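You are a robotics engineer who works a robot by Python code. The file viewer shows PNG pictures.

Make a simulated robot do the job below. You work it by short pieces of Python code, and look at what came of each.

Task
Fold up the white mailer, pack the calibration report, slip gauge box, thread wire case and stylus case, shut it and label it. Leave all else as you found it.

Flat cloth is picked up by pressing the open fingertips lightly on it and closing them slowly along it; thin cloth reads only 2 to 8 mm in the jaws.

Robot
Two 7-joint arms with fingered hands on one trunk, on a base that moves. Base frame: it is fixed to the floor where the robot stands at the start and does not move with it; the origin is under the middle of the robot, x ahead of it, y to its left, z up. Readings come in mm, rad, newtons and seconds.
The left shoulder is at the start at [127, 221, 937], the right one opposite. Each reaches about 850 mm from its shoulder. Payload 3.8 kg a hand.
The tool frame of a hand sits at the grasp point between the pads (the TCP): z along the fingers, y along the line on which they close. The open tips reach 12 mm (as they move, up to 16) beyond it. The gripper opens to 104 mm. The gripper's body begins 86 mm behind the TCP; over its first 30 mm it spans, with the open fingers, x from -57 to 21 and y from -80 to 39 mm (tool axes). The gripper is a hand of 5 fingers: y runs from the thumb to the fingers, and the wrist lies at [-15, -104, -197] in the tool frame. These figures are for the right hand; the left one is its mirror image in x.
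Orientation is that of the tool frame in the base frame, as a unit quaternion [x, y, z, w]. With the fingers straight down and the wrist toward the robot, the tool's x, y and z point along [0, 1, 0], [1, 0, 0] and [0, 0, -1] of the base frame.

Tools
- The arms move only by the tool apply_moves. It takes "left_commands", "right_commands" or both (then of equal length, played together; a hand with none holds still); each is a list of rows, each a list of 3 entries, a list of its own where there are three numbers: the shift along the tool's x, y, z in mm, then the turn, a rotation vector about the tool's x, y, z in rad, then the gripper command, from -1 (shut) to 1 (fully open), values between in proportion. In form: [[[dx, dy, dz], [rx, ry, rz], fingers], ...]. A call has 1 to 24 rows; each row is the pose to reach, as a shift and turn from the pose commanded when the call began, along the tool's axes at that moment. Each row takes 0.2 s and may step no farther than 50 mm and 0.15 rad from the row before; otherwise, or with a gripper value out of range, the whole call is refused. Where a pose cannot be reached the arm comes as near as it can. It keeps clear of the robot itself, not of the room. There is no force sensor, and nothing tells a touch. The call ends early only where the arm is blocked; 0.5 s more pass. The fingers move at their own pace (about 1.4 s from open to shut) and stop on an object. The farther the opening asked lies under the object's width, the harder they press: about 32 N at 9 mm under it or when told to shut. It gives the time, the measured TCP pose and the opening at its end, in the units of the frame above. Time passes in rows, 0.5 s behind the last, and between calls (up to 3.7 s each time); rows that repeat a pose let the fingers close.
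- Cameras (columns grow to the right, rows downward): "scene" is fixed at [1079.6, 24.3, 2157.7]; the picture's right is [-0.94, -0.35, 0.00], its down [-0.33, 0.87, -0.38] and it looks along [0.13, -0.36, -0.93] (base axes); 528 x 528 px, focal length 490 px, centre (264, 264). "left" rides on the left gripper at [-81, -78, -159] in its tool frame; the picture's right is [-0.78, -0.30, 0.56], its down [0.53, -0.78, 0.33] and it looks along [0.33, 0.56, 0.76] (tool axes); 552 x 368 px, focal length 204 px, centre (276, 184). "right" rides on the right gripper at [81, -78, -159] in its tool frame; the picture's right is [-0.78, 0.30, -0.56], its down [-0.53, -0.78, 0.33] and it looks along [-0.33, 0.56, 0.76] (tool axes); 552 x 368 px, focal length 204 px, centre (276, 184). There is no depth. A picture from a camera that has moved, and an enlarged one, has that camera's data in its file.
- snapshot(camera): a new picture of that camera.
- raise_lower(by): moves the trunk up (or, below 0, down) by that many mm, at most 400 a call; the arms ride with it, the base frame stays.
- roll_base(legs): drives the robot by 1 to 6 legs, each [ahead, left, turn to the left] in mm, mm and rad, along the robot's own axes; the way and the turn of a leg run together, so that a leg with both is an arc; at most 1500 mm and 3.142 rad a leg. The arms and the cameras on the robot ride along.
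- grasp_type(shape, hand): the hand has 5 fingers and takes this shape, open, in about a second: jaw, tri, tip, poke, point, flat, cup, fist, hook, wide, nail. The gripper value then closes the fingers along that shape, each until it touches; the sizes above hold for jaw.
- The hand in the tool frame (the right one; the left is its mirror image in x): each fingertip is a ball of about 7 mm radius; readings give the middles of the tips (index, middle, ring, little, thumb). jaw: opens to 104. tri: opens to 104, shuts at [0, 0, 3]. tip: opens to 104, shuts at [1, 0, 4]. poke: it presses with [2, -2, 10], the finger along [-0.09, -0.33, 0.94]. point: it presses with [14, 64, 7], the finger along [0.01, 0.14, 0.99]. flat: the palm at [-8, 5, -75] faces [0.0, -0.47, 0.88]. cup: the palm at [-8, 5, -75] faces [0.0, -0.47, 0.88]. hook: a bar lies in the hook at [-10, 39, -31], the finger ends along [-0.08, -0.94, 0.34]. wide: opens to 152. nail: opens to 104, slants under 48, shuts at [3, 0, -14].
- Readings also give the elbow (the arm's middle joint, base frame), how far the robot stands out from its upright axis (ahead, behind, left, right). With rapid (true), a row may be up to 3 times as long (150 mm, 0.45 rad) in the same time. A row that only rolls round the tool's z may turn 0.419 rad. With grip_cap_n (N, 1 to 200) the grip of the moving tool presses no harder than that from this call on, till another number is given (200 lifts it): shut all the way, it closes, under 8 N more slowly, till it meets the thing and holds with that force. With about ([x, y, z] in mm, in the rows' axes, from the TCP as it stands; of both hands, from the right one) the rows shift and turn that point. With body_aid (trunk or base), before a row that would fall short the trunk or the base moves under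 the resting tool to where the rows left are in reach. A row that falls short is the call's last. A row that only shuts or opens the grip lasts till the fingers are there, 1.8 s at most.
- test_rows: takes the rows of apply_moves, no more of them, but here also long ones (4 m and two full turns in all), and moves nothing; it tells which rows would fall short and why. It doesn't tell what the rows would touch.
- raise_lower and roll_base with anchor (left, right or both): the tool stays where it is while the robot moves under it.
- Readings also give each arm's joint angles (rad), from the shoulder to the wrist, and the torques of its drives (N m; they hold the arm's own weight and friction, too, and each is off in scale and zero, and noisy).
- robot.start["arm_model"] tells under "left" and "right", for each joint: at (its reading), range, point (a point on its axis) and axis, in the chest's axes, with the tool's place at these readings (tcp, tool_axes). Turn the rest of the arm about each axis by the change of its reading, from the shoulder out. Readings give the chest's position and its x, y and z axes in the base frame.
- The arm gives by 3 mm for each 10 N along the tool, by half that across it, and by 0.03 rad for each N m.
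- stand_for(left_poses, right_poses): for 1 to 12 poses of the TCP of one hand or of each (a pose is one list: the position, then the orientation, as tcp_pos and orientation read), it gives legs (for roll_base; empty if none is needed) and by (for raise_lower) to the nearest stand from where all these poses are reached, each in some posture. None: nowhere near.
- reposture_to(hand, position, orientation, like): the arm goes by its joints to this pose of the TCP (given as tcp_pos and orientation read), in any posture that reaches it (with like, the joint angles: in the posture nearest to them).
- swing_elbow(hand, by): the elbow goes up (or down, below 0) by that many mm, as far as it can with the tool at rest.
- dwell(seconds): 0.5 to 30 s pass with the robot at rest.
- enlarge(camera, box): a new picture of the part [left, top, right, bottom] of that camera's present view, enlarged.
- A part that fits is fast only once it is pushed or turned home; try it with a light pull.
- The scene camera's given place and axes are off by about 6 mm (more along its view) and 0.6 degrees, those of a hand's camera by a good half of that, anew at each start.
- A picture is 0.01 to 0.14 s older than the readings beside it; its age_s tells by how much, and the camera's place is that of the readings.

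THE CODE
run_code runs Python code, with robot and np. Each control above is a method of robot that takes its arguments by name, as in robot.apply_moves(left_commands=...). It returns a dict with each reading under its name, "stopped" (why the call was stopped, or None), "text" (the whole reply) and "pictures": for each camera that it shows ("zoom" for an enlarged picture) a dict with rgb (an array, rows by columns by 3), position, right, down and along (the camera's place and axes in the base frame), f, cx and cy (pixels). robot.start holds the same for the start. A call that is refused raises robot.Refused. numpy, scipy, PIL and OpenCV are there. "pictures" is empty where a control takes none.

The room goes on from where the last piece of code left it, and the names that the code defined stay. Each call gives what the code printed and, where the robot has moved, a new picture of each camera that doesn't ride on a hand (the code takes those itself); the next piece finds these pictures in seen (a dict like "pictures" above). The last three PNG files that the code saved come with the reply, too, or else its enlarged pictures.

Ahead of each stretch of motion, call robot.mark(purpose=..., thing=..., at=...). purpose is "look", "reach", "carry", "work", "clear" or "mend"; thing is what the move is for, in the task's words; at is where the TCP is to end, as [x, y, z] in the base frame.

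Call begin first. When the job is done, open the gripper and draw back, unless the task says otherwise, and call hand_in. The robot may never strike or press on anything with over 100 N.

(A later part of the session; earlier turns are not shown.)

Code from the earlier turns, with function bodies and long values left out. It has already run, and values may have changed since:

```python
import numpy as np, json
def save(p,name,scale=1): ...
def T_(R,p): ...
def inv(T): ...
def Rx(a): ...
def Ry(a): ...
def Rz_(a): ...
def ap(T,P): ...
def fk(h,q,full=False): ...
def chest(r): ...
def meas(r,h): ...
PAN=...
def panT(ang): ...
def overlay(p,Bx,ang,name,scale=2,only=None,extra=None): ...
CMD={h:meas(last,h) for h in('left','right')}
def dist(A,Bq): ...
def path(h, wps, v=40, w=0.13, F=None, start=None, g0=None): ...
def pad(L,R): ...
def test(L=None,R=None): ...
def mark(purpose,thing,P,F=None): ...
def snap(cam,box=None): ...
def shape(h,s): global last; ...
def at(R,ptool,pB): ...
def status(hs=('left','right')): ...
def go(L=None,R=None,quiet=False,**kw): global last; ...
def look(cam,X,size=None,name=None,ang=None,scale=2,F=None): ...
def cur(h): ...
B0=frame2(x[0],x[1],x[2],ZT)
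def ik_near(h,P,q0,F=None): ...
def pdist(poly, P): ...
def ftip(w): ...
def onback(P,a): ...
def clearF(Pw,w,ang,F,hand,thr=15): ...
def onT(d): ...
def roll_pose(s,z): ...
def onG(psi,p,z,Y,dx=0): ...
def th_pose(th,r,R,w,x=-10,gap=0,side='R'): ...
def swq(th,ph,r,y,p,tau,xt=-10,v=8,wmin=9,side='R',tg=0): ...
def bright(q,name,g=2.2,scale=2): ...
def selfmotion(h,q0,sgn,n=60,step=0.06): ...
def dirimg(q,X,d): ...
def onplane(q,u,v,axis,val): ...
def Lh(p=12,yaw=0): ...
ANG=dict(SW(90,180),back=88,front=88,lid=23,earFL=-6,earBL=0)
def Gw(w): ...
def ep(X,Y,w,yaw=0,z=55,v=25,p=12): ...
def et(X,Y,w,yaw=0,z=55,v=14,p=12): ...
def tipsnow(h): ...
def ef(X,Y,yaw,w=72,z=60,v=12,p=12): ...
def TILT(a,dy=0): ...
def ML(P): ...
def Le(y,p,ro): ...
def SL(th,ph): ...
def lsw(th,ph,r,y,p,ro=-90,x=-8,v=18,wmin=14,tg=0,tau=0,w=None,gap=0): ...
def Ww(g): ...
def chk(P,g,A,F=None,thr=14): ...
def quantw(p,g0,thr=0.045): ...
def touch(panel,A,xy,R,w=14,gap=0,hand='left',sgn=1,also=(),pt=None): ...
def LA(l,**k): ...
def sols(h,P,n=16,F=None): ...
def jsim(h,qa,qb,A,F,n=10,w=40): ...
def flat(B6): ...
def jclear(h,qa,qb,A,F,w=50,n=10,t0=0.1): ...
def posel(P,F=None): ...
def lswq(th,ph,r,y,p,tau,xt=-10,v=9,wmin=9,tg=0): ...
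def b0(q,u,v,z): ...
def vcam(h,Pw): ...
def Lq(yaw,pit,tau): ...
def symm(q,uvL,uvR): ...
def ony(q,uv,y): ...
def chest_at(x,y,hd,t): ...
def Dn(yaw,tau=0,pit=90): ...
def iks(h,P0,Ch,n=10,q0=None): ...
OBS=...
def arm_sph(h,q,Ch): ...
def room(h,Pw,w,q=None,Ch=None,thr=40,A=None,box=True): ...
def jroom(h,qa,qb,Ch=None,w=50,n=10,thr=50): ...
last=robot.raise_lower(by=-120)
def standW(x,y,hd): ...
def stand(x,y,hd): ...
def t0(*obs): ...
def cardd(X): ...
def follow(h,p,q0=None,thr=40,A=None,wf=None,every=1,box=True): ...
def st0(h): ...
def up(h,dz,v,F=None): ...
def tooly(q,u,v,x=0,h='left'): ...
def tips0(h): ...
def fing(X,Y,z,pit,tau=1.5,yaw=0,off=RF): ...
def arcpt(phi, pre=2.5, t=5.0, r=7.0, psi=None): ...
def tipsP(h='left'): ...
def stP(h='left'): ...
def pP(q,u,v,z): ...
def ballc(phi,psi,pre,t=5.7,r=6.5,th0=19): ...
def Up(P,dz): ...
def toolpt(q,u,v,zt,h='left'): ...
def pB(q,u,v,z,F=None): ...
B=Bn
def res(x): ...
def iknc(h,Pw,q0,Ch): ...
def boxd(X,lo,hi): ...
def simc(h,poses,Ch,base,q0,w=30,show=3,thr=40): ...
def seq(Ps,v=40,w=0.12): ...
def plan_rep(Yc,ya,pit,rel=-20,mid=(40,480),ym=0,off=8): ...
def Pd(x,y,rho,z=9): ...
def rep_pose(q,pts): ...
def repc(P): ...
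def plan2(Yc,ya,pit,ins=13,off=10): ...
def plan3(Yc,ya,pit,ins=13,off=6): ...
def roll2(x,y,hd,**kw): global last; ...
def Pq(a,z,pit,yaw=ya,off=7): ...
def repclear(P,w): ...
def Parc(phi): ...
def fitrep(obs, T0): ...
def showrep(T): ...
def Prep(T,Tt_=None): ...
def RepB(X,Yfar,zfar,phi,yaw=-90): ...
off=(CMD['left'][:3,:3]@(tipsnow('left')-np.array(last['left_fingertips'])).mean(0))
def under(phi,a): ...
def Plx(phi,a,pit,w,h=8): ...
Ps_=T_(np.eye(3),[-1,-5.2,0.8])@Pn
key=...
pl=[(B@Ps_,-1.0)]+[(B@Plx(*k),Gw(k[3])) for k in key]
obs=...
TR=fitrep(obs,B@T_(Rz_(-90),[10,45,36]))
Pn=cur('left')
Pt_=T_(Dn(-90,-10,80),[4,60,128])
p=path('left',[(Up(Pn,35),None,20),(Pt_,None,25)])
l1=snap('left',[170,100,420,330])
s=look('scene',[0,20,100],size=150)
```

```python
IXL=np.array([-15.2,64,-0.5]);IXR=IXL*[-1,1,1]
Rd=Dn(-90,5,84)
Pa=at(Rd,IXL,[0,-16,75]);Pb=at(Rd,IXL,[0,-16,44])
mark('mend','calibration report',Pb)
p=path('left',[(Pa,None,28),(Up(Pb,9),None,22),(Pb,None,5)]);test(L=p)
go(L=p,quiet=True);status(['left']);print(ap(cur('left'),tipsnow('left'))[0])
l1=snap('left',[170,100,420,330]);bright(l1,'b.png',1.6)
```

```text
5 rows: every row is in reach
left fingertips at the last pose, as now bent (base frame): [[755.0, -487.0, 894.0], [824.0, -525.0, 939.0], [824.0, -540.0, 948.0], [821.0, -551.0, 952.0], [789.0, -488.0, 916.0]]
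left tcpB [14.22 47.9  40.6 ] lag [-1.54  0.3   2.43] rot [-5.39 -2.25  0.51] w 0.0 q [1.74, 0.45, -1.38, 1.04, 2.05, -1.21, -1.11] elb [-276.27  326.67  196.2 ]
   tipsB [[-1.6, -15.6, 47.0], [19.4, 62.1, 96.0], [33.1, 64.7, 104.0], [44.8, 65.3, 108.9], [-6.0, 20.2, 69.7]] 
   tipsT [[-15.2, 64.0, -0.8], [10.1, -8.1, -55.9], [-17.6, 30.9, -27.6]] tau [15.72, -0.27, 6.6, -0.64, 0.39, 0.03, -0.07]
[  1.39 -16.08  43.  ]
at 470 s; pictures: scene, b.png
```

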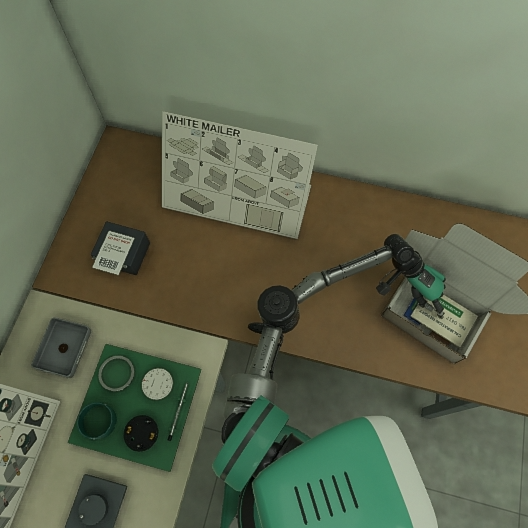

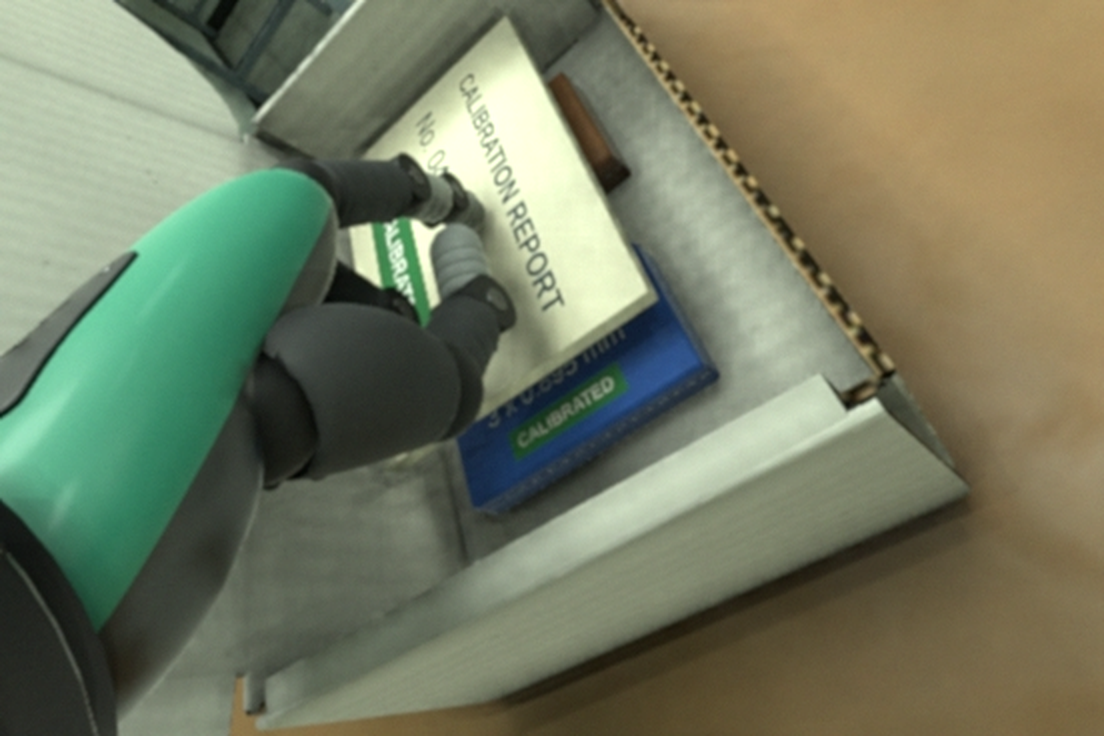

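```python
Pc=T_(np.eye(3),[0,18,0.3])@Pb
mark('mend','calibration report',Pc)
go(L=path('left',[(T_(np.eye(3),[0,3,0.8])@Pb,None,4),(Pc,None,6),(Up(Pc,14),None,8)]),quiet=True);status(['left'])
l1=snap('left',[170,100,420,330]);bright(l1,'b.png',1.6)
s=look('scene',[0,0,60],size=140);overlay(s,B,ANG,'s.png',2)
```

```text
left tcpB [16.55 65.01 52.4 ] lag [ 0.79 -0.59 -0.07] rot [-2.59 -1.9   0.62] w 96.0 q [1.75, 0.48, -1.36, 1.04, 2.05, -1.25, -1.12] elb [-281.02  333.92  196.5 ]
   tipsB [[2.3, 3.3, 58.0], [21.7, 79.1, 107.8], [35.5, 81.6, 115.8], [47.2, 82.2, 120.7], [-3.7, 37.2, 81.5]] 
   tipsT [[-13.8, 62.1, -0.2], [10.1, -8.1, -55.9], [-17.6, 30.9, -27.6]] tau [18.66, -0.85, 7.78, -0.85, 0.67, 0.06, 0.06]
at 472 s; pictures: scene, b.png, s.png
```

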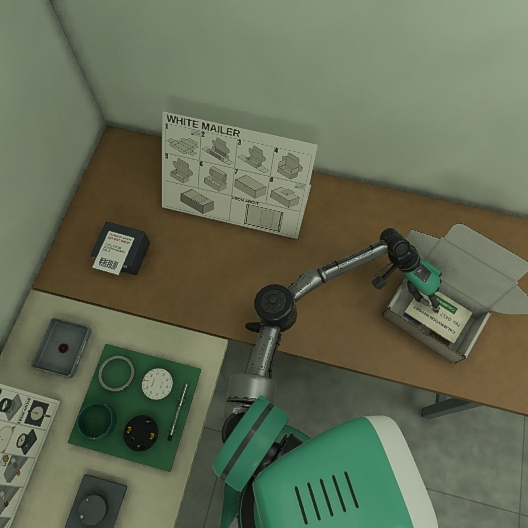

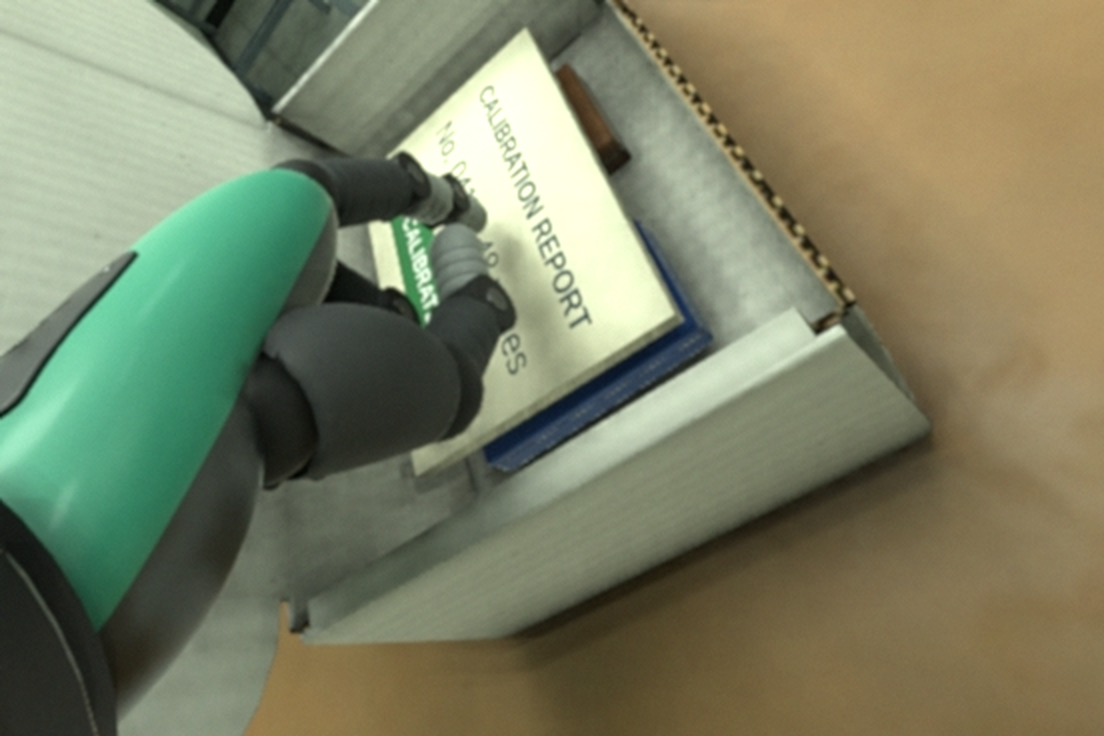

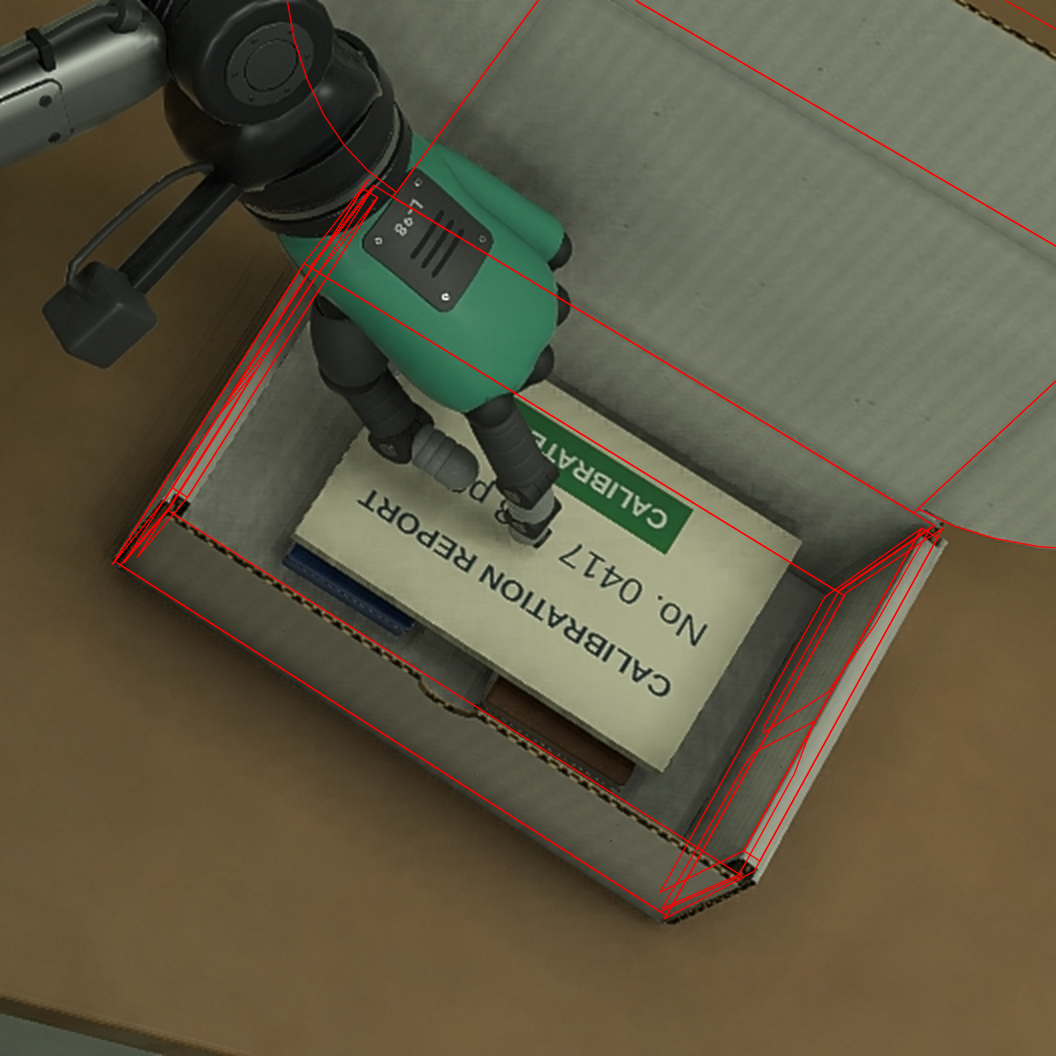

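```python
def Aa(al=None,th=None,tu=None,thR=None):
    A=dict(ANG)
    if al is not None: A['lid']=al
    if th is not None: A['wingL']=th;A['wingR']=th if thR is None else thR
    if tu is not None: A['tuck']=tu
    return A
def wingpt(sg,al,th,s=90,d=55,gap=8.0):
    k='wingL' if sg>0 else 'wingR';return ap(panT(Aa(al,th))[k],[153+s,sg*(101.5+d),-gap])
def Rside(sg,yaw,tilt,roll=0):
    # finger points inward; yaw>0: toward the front; tilt>0: downward; roll>0: back of the hand turns up
    z=np.array([0,-1.,0]);y=np.array([1.,0,0]);R=np.c_[np.cross(y,z),y,z]
    R=Rz_(-yaw)@Rx(tilt)@Ry(-roll)@R
    if sg<0:
        M=np.diag([1,-1,1]);R=M@R@np.diag([-1,1,1])
    return R
print(Rside(1,18,25).round(2),Rside(-1,18,25).round(2))
IX={'left':np.array([-14.3,63.3,-0.3]),'right':np.array([14.3,63.3,-0.3])};SG={'left':1,'right':-1}
def Pw(h,al,th,yaw,tilt=25,roll=0,**k): return at(Rside(SG[h],yaw,tilt,roll),IX[h],wingpt(SG[h],al,th,**k))
def pt_sph(h):
    S=[[14,63.5,0,7.5],[14,62,-14,8.5],[13,56,-38,10],[10,42,-58,10],[7,28,-76,12],[18,32,-27,8.5],[18,10,-33,10],[15,-15,-55,13],[6,-35,-85,18]]
    N=['ix0','ix1','ix2','ix3','ix4','th0','th1','th2','th3']
    for x,dz in((-10,0),(-26,-4),(-40,-10)):
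        S+=[[x,10,-38+dz,10],[x,-10,-48+dz,9],[x,28,-76,12]];N+=['pip','dip','mcp']
    for x in(5,-18,-41):
        for y,z in((20,-90),(-5,-98),(-30,-108),(-55,-125)): S.append([x,y,z,17]);N.append('palm')
    for t in np.linspace(0,1,4): S.append([-15,-60-44*t,-135-62*t,38]);N.append('wrist')
    S+=[[81,-78,-159,24],[50,-85,-165,14]];N+=['cam','cam'];S=np.array(S,float)
    if h=='left': S[:,0]*=-1
    return S,N
def roomp(h,P,A,q=None,thr=25):
    S,N=pt_sph(h);X=np.c_[ap(B@P,S[:,:3]),S[:,3]];N=list(N)
    if q is not None: X=np.r_[X,arm_sph(h,q,chest(last))];N+=['elbow','wristj']+['fore','upper']*3
    out=[];X0=ap(inv(B0),X[:,:3])
    for k,f in OBS.items():
        d=f(X0)-X[:,3];i=d.argmin()
        if d[i]<thr: out.append(f'{k}:{N[i]} {d[i]:.0f}')
    d=X0[:,2]-X[:,3];d[(X0[:,0]<-230)]=999;i=d.argmin()
    if d[i]<thr: out.append(f'bench:{N[i]} {d[i]:.0f}')
    Ts=panT(A);Xb=ap(inv(B),X[:,:3])
    for k in PAN:
        if k[:2] in('ea','sp','ba') and k!='back': continue
        d=pdist(PAN[k][3],ap(inv(Ts[k]),Xb))-X[:,3];o=d.argsort()[:2]
        if d[o[0]]<thr: out.append(f'{k}:'+','.join(f'{N[i]} {d[i]:.0f}' for i in o if d[i]<thr))
    return out
def simp(h,PA,q0=None,every=1,thr=25):
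    q=np.array(last[h+'_joint angles'] if q0 is None else q0,float)
    for i,(P,A) in enumerate(PA):
        q,e=ik_near(h,P,q)
        if i%every==0 or i==len(PA)-1: print(ap(P,IX[h]).round(0),q.round(2).tolist(),'' if e<2e-3 else 'ERR%.3f'%e,'elbz',round(ap(inv(B)@chest(last),fk(h,q,True)[1][3])[2]),roomp(h,P,A,q,thr))
    return q
WK=[(-14.3,0,20),(-4,5,20),(5,11,19),(13,20,17),(17,32,13),(17,46,8),(16,60,2),(15,74,-4),(14,87,-8),(14,97,-10),(24,97,-10),(34,97,-10),(45,96,-10)]
Pn=cur('left')
PreL=T_(np.eye(3),[10,0,0])@Pw('left',-14.3,0,20)
wl=[(Up(Pn,60),None,30),(at(Rside(1,0,60,45),IX['left'],[20,110,175]),None),(at(Rside(1,15,35,10),IX['left'],[75,205,178]),None),(T_(np.eye(3),[4,36,2])@PreL,None,25),(PreL,None,18)]
pl=path('left',wl,v=36,w=0.13);print(len(pl))
qL=simp('left',[(inv(B)@P,ANG) for P,g in pl],every=2)
qL=simp('left',[(Pw('left',a_,t_,y_),Aa(a_,t_)) for a_,t_,y_ in WK],qL,every=2)
```

```text
[[ 0.13  0.95 -0.28]
 [ 0.4  -0.31 -0.86]
 [-0.91  0.   -0.42]] [[-0.13  0.95 -0.28]
 [ 0.4   0.31  0.86]
 [ 0.91  0.   -0.42]]
18
[ 1.  3. 87.] [1.8, 0.46, -1.35, 1.02, 2.06, -1.3, -1.09]  elbz 213 ['lid:pip 24']
[  3.  14. 127.] [1.84, 0.53, -1.32, 1.07, 2.09, -1.29, -0.97]  elbz 223 []
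[  9.  41. 144.] [1.8, 0.69, -1.3, 1.23, 2.12, -1.17, -0.76]  elbz 214 []
[ 15.  72. 160.] [1.77, 0.84, -1.28, 1.38, 2.15, -1.05, -0.55]  elbz 208 []
[ 20. 106. 174.] [1.75, 0.99, -1.28, 1.51, 2.16, -0.91, -0.33]  elbz 206 []
[ 41. 144. 178.] [1.72, 0.99, -1.27, 1.38, 2.28, -0.98, -0.26]  elbz 202 []
[ 63. 183. 179.] [1.7, 0.96, -1.25, 1.19, 2.4, -1.08, -0.19]  elbz 198 []
[ 96. 199. 175.] [1.72, 0.8, -1.26, 0.88, 2.49, -1.22, -0.1]  elbz 197 ['wingL:ix0 16']
[116. 174. 170.] [1.73, 0.66, -1.27, 0.69, 2.51, -1.28, -0.05]  elbz 199 ['wingL:ix0 9,ix1 13']
[114. 157. 169.] [1.72, 0.68, -1.27, 0.77, 2.51, -1.22, -0.02]  elbz 196 ['wingL:th0 7,ix0 7']
[104. 156. 169.] [1.71, 0.73, -1.27, 0.87, 2.51, -1.19, 0.01]  elbz 193 ['wingL:ix0 -2,ix1 -2']
[ 63. 157. 173.] [1.67, 0.93, -1.27, 1.21, 2.51, -1.06, 0.1]  elbz 190 ['wingL:ix0 -2,ix1 2']
[ 26. 152. 164.] [1.63, 1.14, -1.3, 1.57, 2.46, -0.81, 0.23]  elbz 190 ['wingL:ix0 -3,ix1 6']
[  7. 136. 159.] [1.7, 1.27, -1.43, 1.89, 2.18, -0.49, 0.62]  elbz 202 ['wingL:ix0 -3,ix1 8']
[ -1. 112. 159.] [1.88, 1.28, -1.62, 2.1, 1.36, -0.35, 1.54]  elbz 216 ['wingL:ix0 -3,ix1 9']
[-14. 103. 144.] [1.82, 1.28, -1.61, 2.18, 1.04, -0.37, 1.85]  elbz 210 ['wingL:ix0 -3,ix1 9']
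[-30. 104. 109.] [1.71, 1.32, -1.6, 2.23, 0.81, -0.32, 2.0]  elbz 199 ['front:pip 24', 'wingL:ix0 -3,ix1 8', 'sideL:ix0 17,ix1 20', 'inL:ix0 15,ix1 22']
at 472 s; pictures: none, as the robot has not moved
```

```python
WK=[(-14.3,0,22),(-4,5,21),(5,11,19),(13,20,15),(17,32,9),(17,46,1),(16,60,-8),(15,74,-17),(14,87,-24),(14,97,-28),(24,97,-28),(34,97,-28),(45,96,-28)]
for tilt in (42,):
    PreL=T_(np.eye(3),[10,0,0])@Pw('left',-14.3,0,22,tilt)
    wl=[(Up(Pn,60),None,30),(at(Rside(1,0,62,50),IX['left'],[20,110,178]),None),(at(Rside(1,15,48,12),IX['left'],[75,203,180]),None),(T_(np.eye(3),[4,36,6])@PreL,None,25),(PreL,None,18)]
    pl=path('left',wl,v=36,w=0.13);print(len(pl))
    qL=simp('left',[(inv(B)@P,ANG) for P,g in pl],every=4)
    qL=simp('left',[(Pw('left',a_,t_,y_,tilt),Aa(a_,t_)) for a_,t_,y_ in WK],qL,every=2)
    PreR=T_(np.eye(3),[10,0,0])@Pw('right',-14.3,0,22,tilt)
    print(cur('right')[:3,3],last['right_joint angles'])
    wr=[(at(Rside(-1,10,45,15),IX['right'],[30,-240,185]),None),(T_(np.eye(3),[4,-36,6])@PreR,None,25),(PreR,None,18)]
    pr=path('right',wr,v=36,w=0.13);print(len(pr))
    qR=simp('right',[(inv(B)@P,ANG) for P,g in pr],every=4)
    qR=simp('right',[(Pw('right',a_,t_,y_,tilt),Aa(a_,t_)) for a_,t_,y_ in WK],qR,every=4)
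```

```text
17
[ 1.  3. 86.] [1.8, 0.47, -1.35, 1.02, 2.05, -1.29, -1.09]  elbz 213 ['lid:pip 24']
[  9.  44. 146.] [1.8, 0.68, -1.29, 1.21, 2.13, -1.19, -0.79]  elbz 215 []
[ 23. 115. 178.] [1.75, 0.97, -1.27, 1.44, 2.19, -0.98, -0.41]  elbz 207 []
[ 74. 201. 180.] [1.8, 0.92, -1.3, 1.12, 2.28, -1.15, -0.14]  elbz 215 []
[114. 157. 169.] [1.84, 0.66, -1.34, 0.8, 2.29, -1.24, -0.03]  elbz 223 ['wingL:th0 5,ix1 6']
[104. 156. 169.] [1.83, 0.72, -1.34, 0.9, 2.29, -1.22, -0.0]  elbz 220 ['wingL:ix1 -3,ix0 -2']
[ 63. 157. 173.] [1.82, 0.93, -1.36, 1.27, 2.25, -1.07, 0.17]  elbz 218 ['wingL:ix0 -2,ix1 1']
[ 26. 152. 164.] [1.85, 1.15, -1.43, 1.69, 2.07, -0.82, 0.52]  elbz 219 ['wingL:ix0 -2,ix1 4']
[  7. 136. 159.] [1.97, 1.23, -1.56, 2.04, 1.46, -0.69, 1.34]  elbz 230 ['wingL:ix0 -2,ix1 5']
[ -1. 112. 159.] [1.99, 1.1, -1.57, 2.2, 0.95, -0.95, 2.05]  elbz 238 ['wingL:ix0 -2,ix1 5']
[-14. 103. 144.] [1.97, 1.05, -1.59, 2.26, 0.83, -1.06, 2.22]  elbz 237 ['wingL:ix0 -2,ix1 5']
[-30. 104. 109.] [1.91, 1.09, -1.63, 2.33, 0.7, -1.05, 2.29]  elbz 223 ['wingL:ix0 -2,ix1 5', 'sideL:ix0 17,ix1 24', 'inL:ix0 15,ix1 24']
[-249.09 -387.59  143.2 ] [1.957, 2.316, -1.518, 2.22, 2.532, -0.833, -0.993]
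14
[-181. -334.  181.] [1.88, 2.17, -1.47, 2.17, 2.51, -0.79, -0.85]  elbz 206 []
[ -53. -278.  185.] [1.7, 1.57, -1.28, 1.76, 2.39, -0.91, -0.32]  elbz 216 []
[  59. -224.  182.] [1.78, 1.03, -1.29, 1.16, 2.34, -1.16, -0.11]  elbz 212 []
[ 116. -173.  171.] [1.85, 0.65, -1.34, 0.69, 2.31, -1.31, -0.1]  elbz 227 ['wingR:ix0 8,ix1 10']
[ 114. -157.  169.] [1.84, 0.67, -1.35, 0.77, 2.3, -1.26, -0.06]  elbz 224 ['wingR:th0 5,ix1 6']
[ 104. -156.  169.] [1.83, 0.73, -1.35, 0.87, 2.3, -1.24, -0.02]  elbz 221 ['wingR:ix1 -3,ix0 -2']
[  26. -152.  164.] [1.85, 1.17, -1.43, 1.67, 2.09, -0.84, 0.49]  elbz 219 ['wingR:ix0 -2,ix1 4']
[  -1. -112.  159.] [1.99, 1.14, -1.57, 2.2, 0.97, -0.94, 2.01]  elbz 237 ['wingR:ix0 -2,ix1 5']
[ -30. -104.  109.] [1.9, 1.13, -1.63, 2.34, 0.71, -1.02, 2.27]  elbz 222 ['wingR:ix0 -2,ix1 5', 'sideR:ix0 17,ix1 24', 'inR:ix0 15,ix1 24']
at 472 s; pictures: none, as the robot has not moved
```

```python
import inspect, linecache
for k,v in PAN.items(): print(k,v)
q=look('scene',[20,0,80],size=130,name='a.png',ang=ANG,scale=2)
p=snap('scene');save(p,'b.png',2)
```

```text
base (None, None, None, [(72, 113), (-72, 113), (-72, -113), (72, -113)])
front ('base', (-72, 0), (0, 1), [(-72, 110.5), (-153, 110.5), (-153, -110.5), (-72, -110.5)])
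back ('base', (72, 0), (0, -1), [(72, 110.5), (153, 110.5), (153, -110.5), (72, -110.5)])
lid ('back', (153, 0), (0, -1), [(153, 102.5), (293, 102.5), (293, -102.5), (153, -102.5)])
tuck ('lid', (292, 0), (0, -1), [(293, 97.5), (350, 97.5), (359, 94.5), (366, 87.5), (369, 78), (369, -78), (366, -87.5), (359, -94.5), (350, -97.5), (293, -97.5)])
wingL ('lid', (0, 101.5), (1, 0), [(156, 102.5), (158, 115), (163, 127), (171, 139), (182, 150.5), (196, 162), (215, 174), (261, 174), (286.5, 102.5)])
wingR ('lid', (0, -101.5), (-1, 0), [(156, -102.5), (158, -115), (163, -127), (171, -139), (182, -150.5), (196, -162), (215, -174), (261, -174), (286.5, -102.5)])
earBL ('back', (0, 110), (1, 0), [(75, 110.5), (75, 173.5), (79, 177.5), (135.5, 177.5), (148.5, 152.5), (151.3, 110.5)])
earBR ('back', (0, -110), (-1, 0), [(75, -110.5), (75, -173.5), (79, -177.5), (135.5, -177.5), (148.5, -152.5), (151.3, -110.5)])
earFL ('front', (0, 110), (1, 0), [(-75, 110.5), (-75, 173.5), (-79, 177.5), (-135.5, 177.5), (-148.5, 152.5), (-151.3, 110.5)])
earFR ('front', (0, -110), (-1, 0), [(-75, -110.5), (-75, -173.5), (-79, -177.5), (-135.5, -177.5), (-148.5, -152.5), (-151.3, -110.5)])
sideL ('base', (0, 113), (1, 0), [(73.3, 113), (73.3, 195), (-73.3, 195), (-73.3, 113)])
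sideR ('base', (0, -113), (-1, 0), [(73.3, -113), (73.3, -195), (-73.3, -195), (-73.3, -113)])
spL ('sideL', (0, 195), (1, 0), [(69, 195), (69, 201), (-69, 201), (-69, 195)])
spR ('sideR', (0, -195), (-1, 0), [(69, -195), (69, -201), (-69, -201), (-69, -195)])
inL ('spL', (0, 201), (1, 0), [(69, 201), (66.5, 281), (-66.5, 281), (-69, 201)])
inR ('spR', (0, -201), (-1, 0), [(69, -201), (66.5, -281), (-66.5, -281), (-69, -201)])
at 472 s; pictures: a.png, b.png
```

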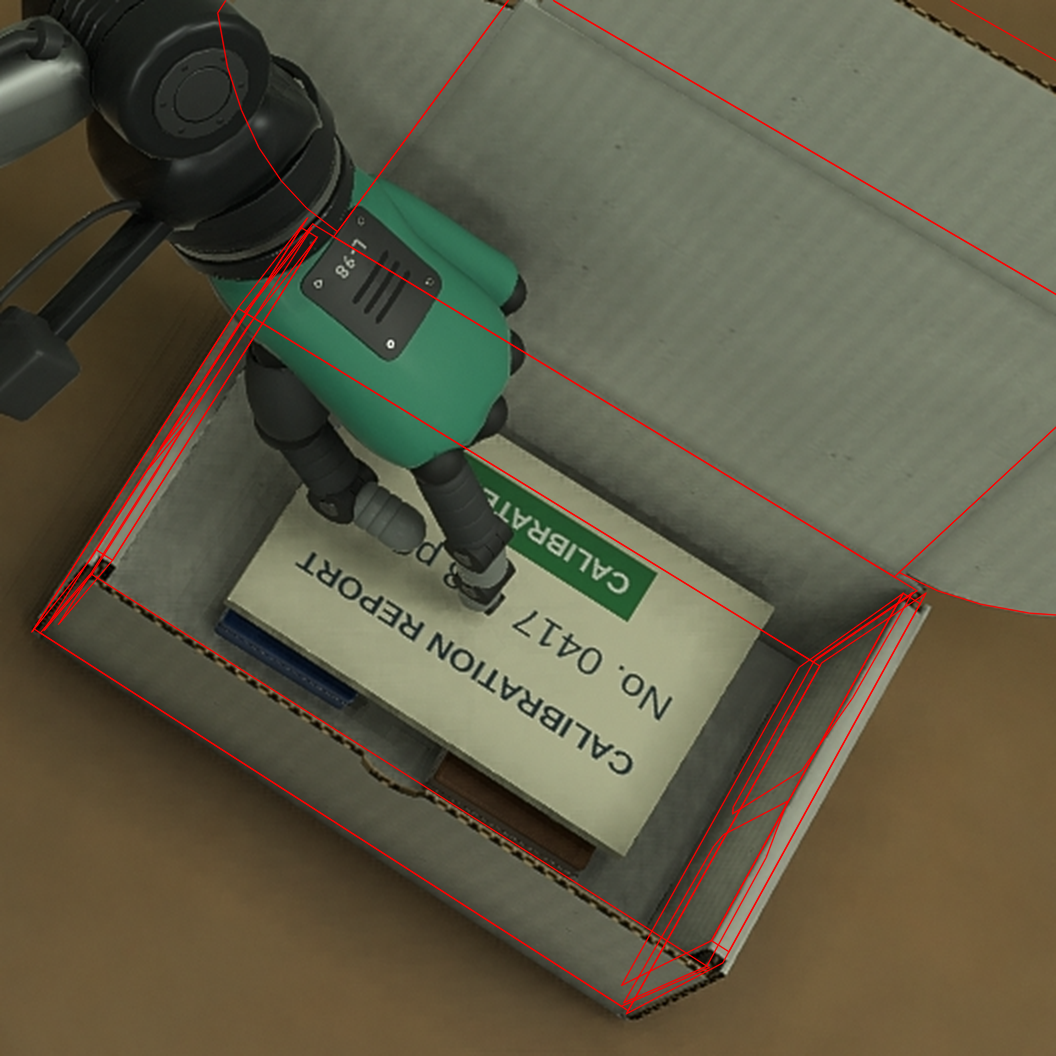

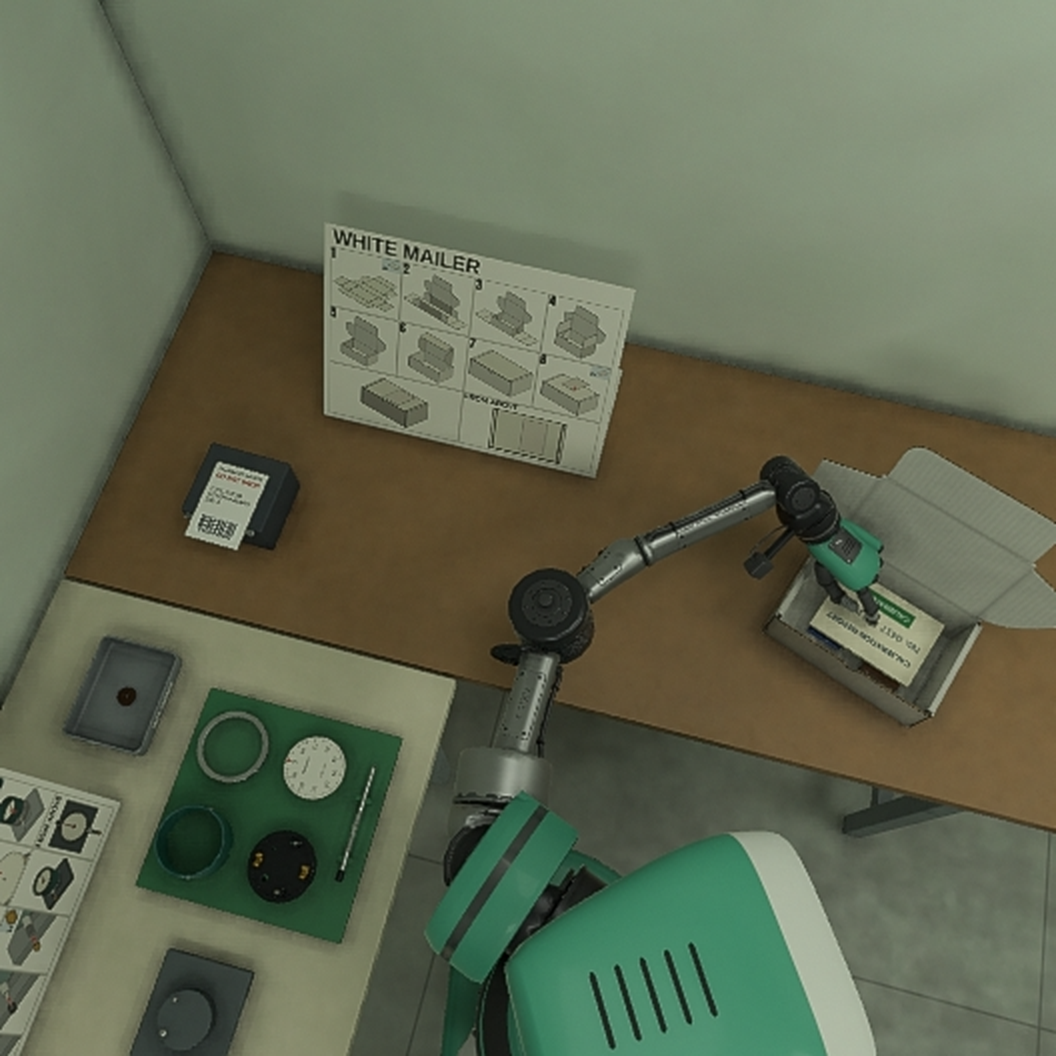

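```python
q=snap('scene',[200,150,288,238]);save(q,'a.png',2)
q=snap('scene',[236,150,324,238]);save(q,'b.png',2)
q=snap('scene',[156,140,244,228]);save(q,'c.png',2)
```

```text
at 472 s; pictures: a.png, b.png, c.png
```

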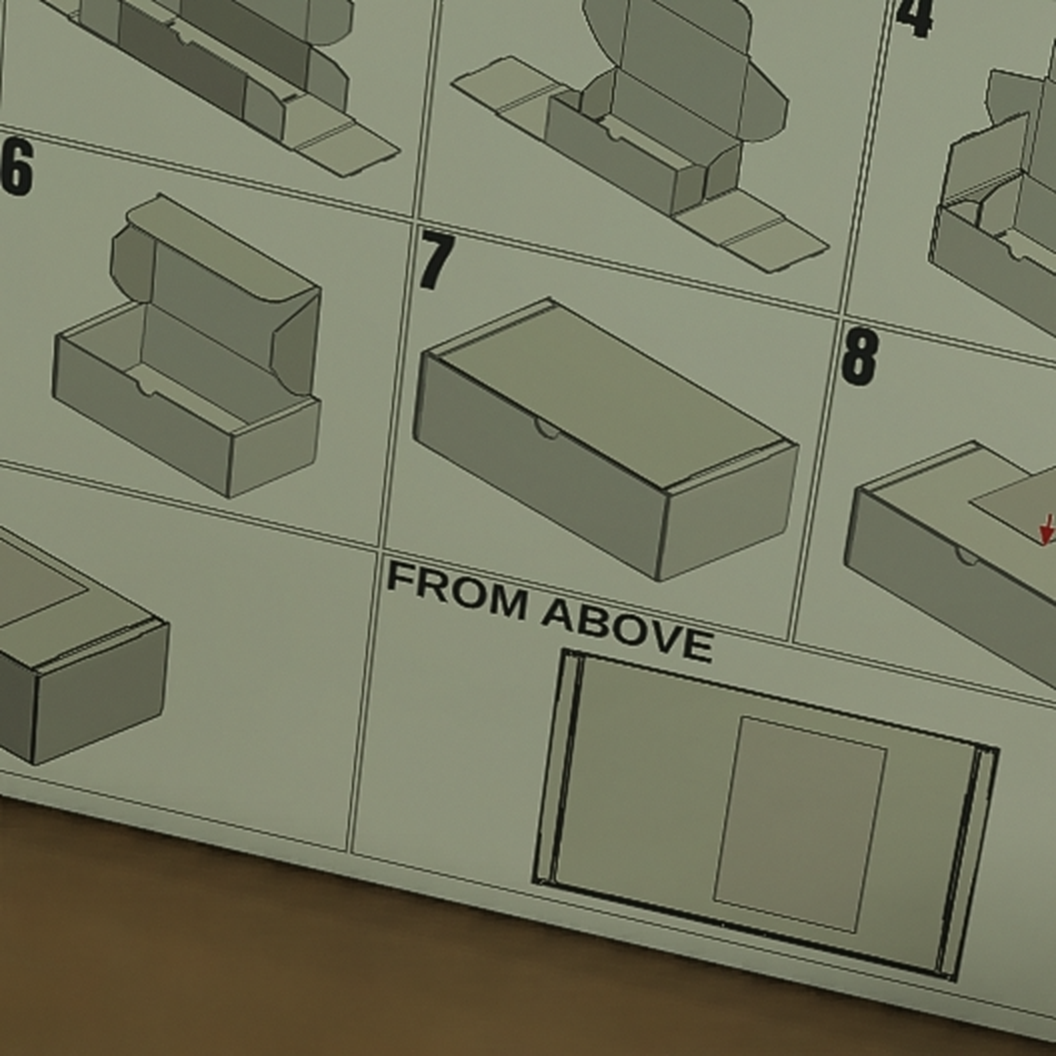

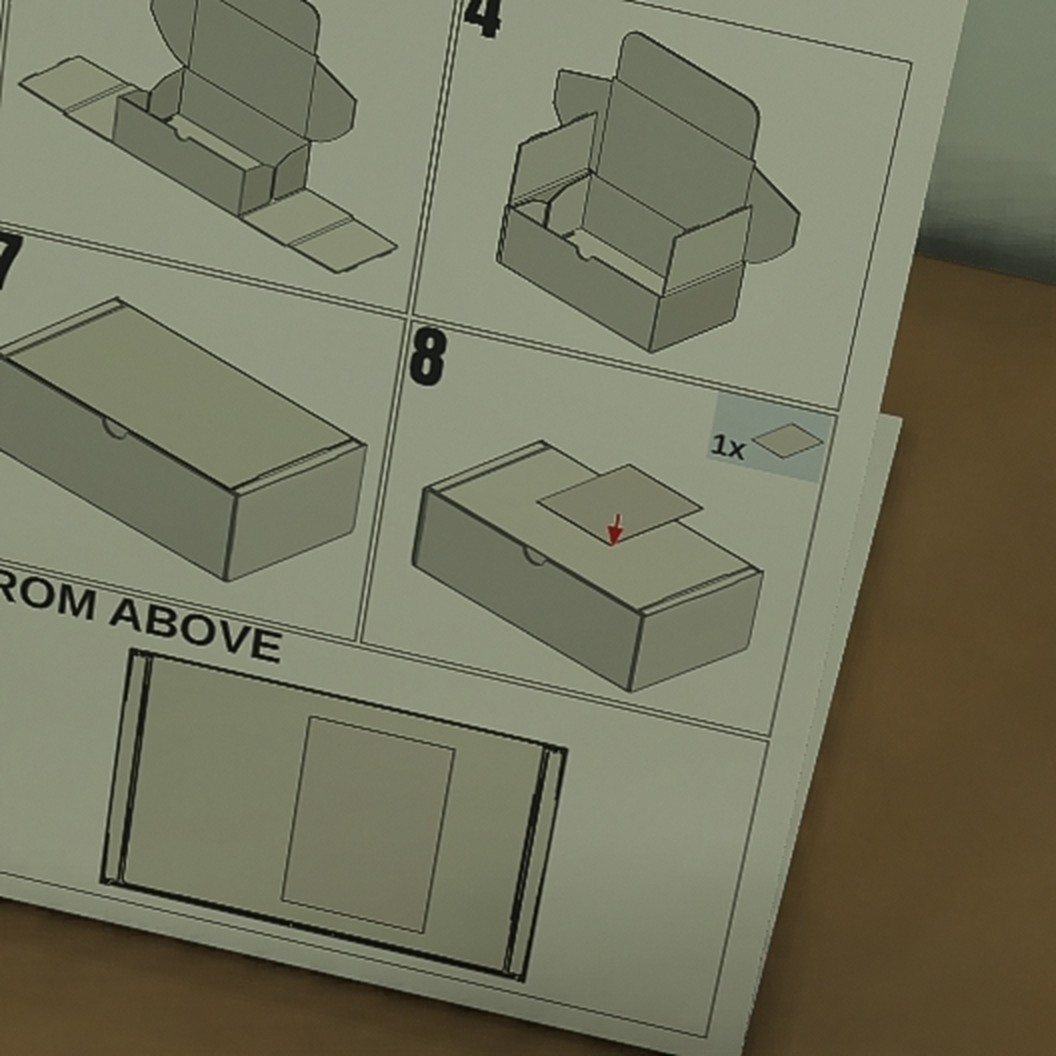

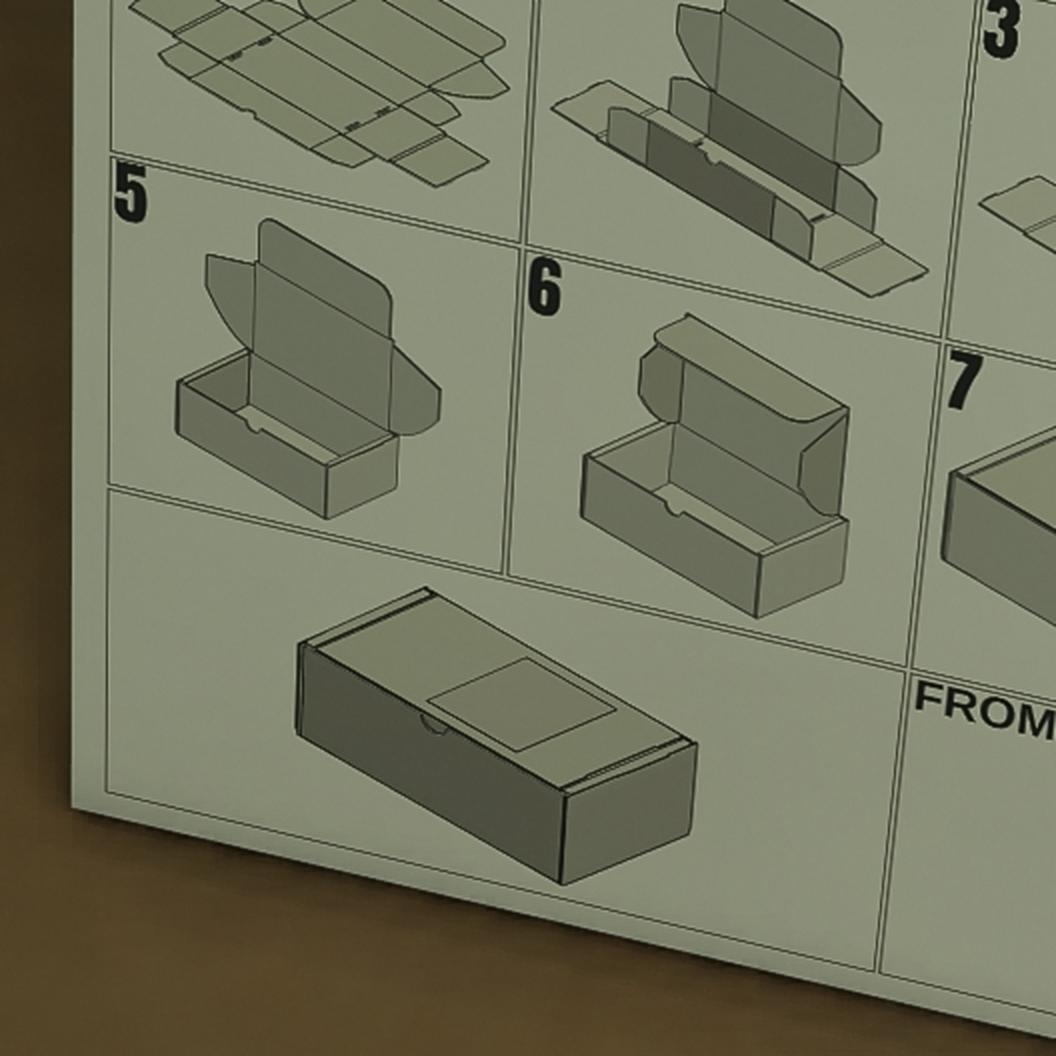

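```python
mark('reach','lid wings of the white mailer',PreR)
shape('right','point')
print(dist(CMD['right'],meas(last,'right')),dist(CMD['left'],meas(last,'left')))
pl=path('left',wl,v=36,w=0.13);pr=path('right',wr,v=36,w=0.13)
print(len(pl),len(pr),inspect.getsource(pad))
test(pl,pr)
qL=simp('left',[(inv(B)@P,ANG) for P,g in pl],every=1)
qR=simp('right',[(inv(B)@P,ANG) for P,g in pr],every=2)
```

```text
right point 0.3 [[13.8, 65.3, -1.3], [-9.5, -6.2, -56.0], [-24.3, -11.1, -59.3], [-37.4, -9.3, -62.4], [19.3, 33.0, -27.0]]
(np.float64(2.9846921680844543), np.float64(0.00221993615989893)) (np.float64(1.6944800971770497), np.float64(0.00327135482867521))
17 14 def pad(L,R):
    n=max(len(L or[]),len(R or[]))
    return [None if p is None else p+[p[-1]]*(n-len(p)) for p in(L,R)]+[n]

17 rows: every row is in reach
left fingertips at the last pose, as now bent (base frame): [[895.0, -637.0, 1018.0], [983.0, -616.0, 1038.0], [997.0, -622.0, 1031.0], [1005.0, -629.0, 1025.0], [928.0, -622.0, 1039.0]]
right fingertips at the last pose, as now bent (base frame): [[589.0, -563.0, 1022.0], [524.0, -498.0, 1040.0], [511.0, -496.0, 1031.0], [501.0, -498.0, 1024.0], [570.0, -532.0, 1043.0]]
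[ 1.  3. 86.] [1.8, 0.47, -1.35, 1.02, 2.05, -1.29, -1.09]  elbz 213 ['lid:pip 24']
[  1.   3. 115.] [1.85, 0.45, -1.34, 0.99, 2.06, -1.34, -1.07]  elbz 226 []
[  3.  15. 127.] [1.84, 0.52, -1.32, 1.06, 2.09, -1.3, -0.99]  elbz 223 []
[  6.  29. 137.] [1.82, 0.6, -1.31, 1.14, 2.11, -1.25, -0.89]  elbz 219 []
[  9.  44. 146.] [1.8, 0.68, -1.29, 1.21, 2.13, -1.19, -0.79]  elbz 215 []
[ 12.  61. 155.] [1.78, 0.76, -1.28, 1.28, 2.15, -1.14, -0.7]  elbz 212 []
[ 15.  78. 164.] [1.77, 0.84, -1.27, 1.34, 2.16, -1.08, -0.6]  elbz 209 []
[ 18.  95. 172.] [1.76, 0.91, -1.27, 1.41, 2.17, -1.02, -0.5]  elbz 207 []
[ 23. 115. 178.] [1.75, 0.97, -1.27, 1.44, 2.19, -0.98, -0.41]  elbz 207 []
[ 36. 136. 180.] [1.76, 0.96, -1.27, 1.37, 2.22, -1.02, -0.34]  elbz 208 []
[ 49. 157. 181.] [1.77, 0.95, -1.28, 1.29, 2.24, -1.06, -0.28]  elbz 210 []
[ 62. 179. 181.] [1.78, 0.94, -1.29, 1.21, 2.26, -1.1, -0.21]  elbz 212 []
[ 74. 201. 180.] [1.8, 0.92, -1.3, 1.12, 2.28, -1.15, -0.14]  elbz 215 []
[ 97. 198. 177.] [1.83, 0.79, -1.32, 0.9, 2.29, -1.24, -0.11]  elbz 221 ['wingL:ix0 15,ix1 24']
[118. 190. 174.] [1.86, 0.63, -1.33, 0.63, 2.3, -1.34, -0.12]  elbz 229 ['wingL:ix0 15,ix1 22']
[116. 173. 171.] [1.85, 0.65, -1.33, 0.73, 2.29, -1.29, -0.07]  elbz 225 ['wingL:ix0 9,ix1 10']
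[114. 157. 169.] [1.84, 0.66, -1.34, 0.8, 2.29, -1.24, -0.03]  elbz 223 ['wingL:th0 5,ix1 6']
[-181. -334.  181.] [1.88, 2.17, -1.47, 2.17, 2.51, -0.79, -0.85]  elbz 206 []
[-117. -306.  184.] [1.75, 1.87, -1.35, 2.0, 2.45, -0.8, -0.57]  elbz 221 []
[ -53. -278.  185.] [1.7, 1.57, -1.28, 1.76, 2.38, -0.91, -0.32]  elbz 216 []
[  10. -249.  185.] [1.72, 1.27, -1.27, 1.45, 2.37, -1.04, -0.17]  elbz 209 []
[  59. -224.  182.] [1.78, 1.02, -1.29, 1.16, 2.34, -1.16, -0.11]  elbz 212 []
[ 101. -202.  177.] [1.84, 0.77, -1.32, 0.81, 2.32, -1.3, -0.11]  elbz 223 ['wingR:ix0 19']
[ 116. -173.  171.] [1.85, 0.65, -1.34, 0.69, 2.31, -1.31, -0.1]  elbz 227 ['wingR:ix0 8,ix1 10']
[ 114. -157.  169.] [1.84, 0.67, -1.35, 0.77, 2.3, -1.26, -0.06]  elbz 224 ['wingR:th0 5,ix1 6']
at 473 s; pictures: scene
```

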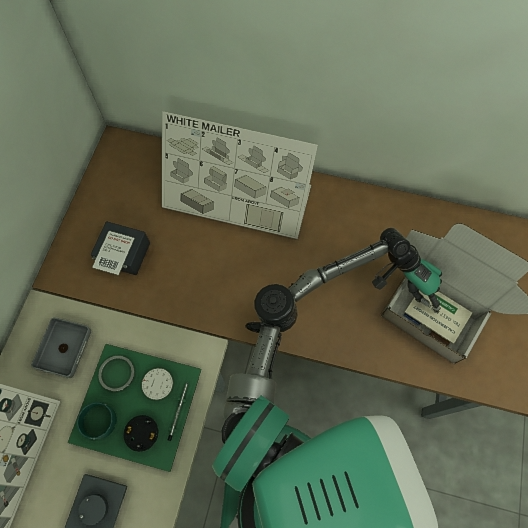

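```python
pr=path('right',wr,v=30,w=0.13);print(len(pr))
mark('reach','lid wings of the white mailer',PreL)
go(pl,pr)
q=look('scene',[60,0,130],size=150,name='a.png',ang=ANG,scale=2)
pL=snap('left');overlay(pL,B,ANG,'b.png',2)
pR=snap('right');overlay(pR,B,ANG,'c.png',2)
```

```text
15
left tcpB [ 57.42 187.67 155.8 ] lag [-1.28 -1.21 -2.05] rot [-3.91 -4.02 -0.41] w 96.0 q [1.84, 0.67, -1.36, 0.82, 2.31, -1.23, -0.04] elb [-306.47  387.79  224.6 ]
   tipsB [[111.5, 156.0, 166.5], [67.9, 235.6, 185.6], [71.8, 250.0, 179.5], [75.8, 260.3, 173.1], [89.2, 184.3, 187.5]] 
   tipsT [[-13.8, 62.1, -0.2], [10.1, -8.1, -55.9], [-17.6, 30.9, -27.6]] tau [17.22, 0.0, 7.16, -0.35, 0.79, 0.24, -0.09]
right tcpB [  58.   -190.08  158.  ] lag [-0.69 -1.2   0.15] rot [ 0.32 -1.27 -2.59] w 95.8 q [1.84, 0.68, -1.36, 0.79, 2.31, -1.25, -0.06] elb [-307.83 -375.99  227.2 ]
   tipsB [[112.0, -158.0, 167.9], [69.6, -238.5, 188.5], [73.1, -252.1, 181.7], [76.8, -262.3, 175.3], [90.0, -187.1, 187.9]] 
   tipsT [[13.7, 62.1, 0.6], [-10.3, -7.2, -57.0], [16.1, 30.8, -26.8]] tau [15.75, -0.8, 6.76, 0.84, 0.89, 0.5, -0.05]
at 477 s; pictures: scene, a.png, b.png, c.png
```

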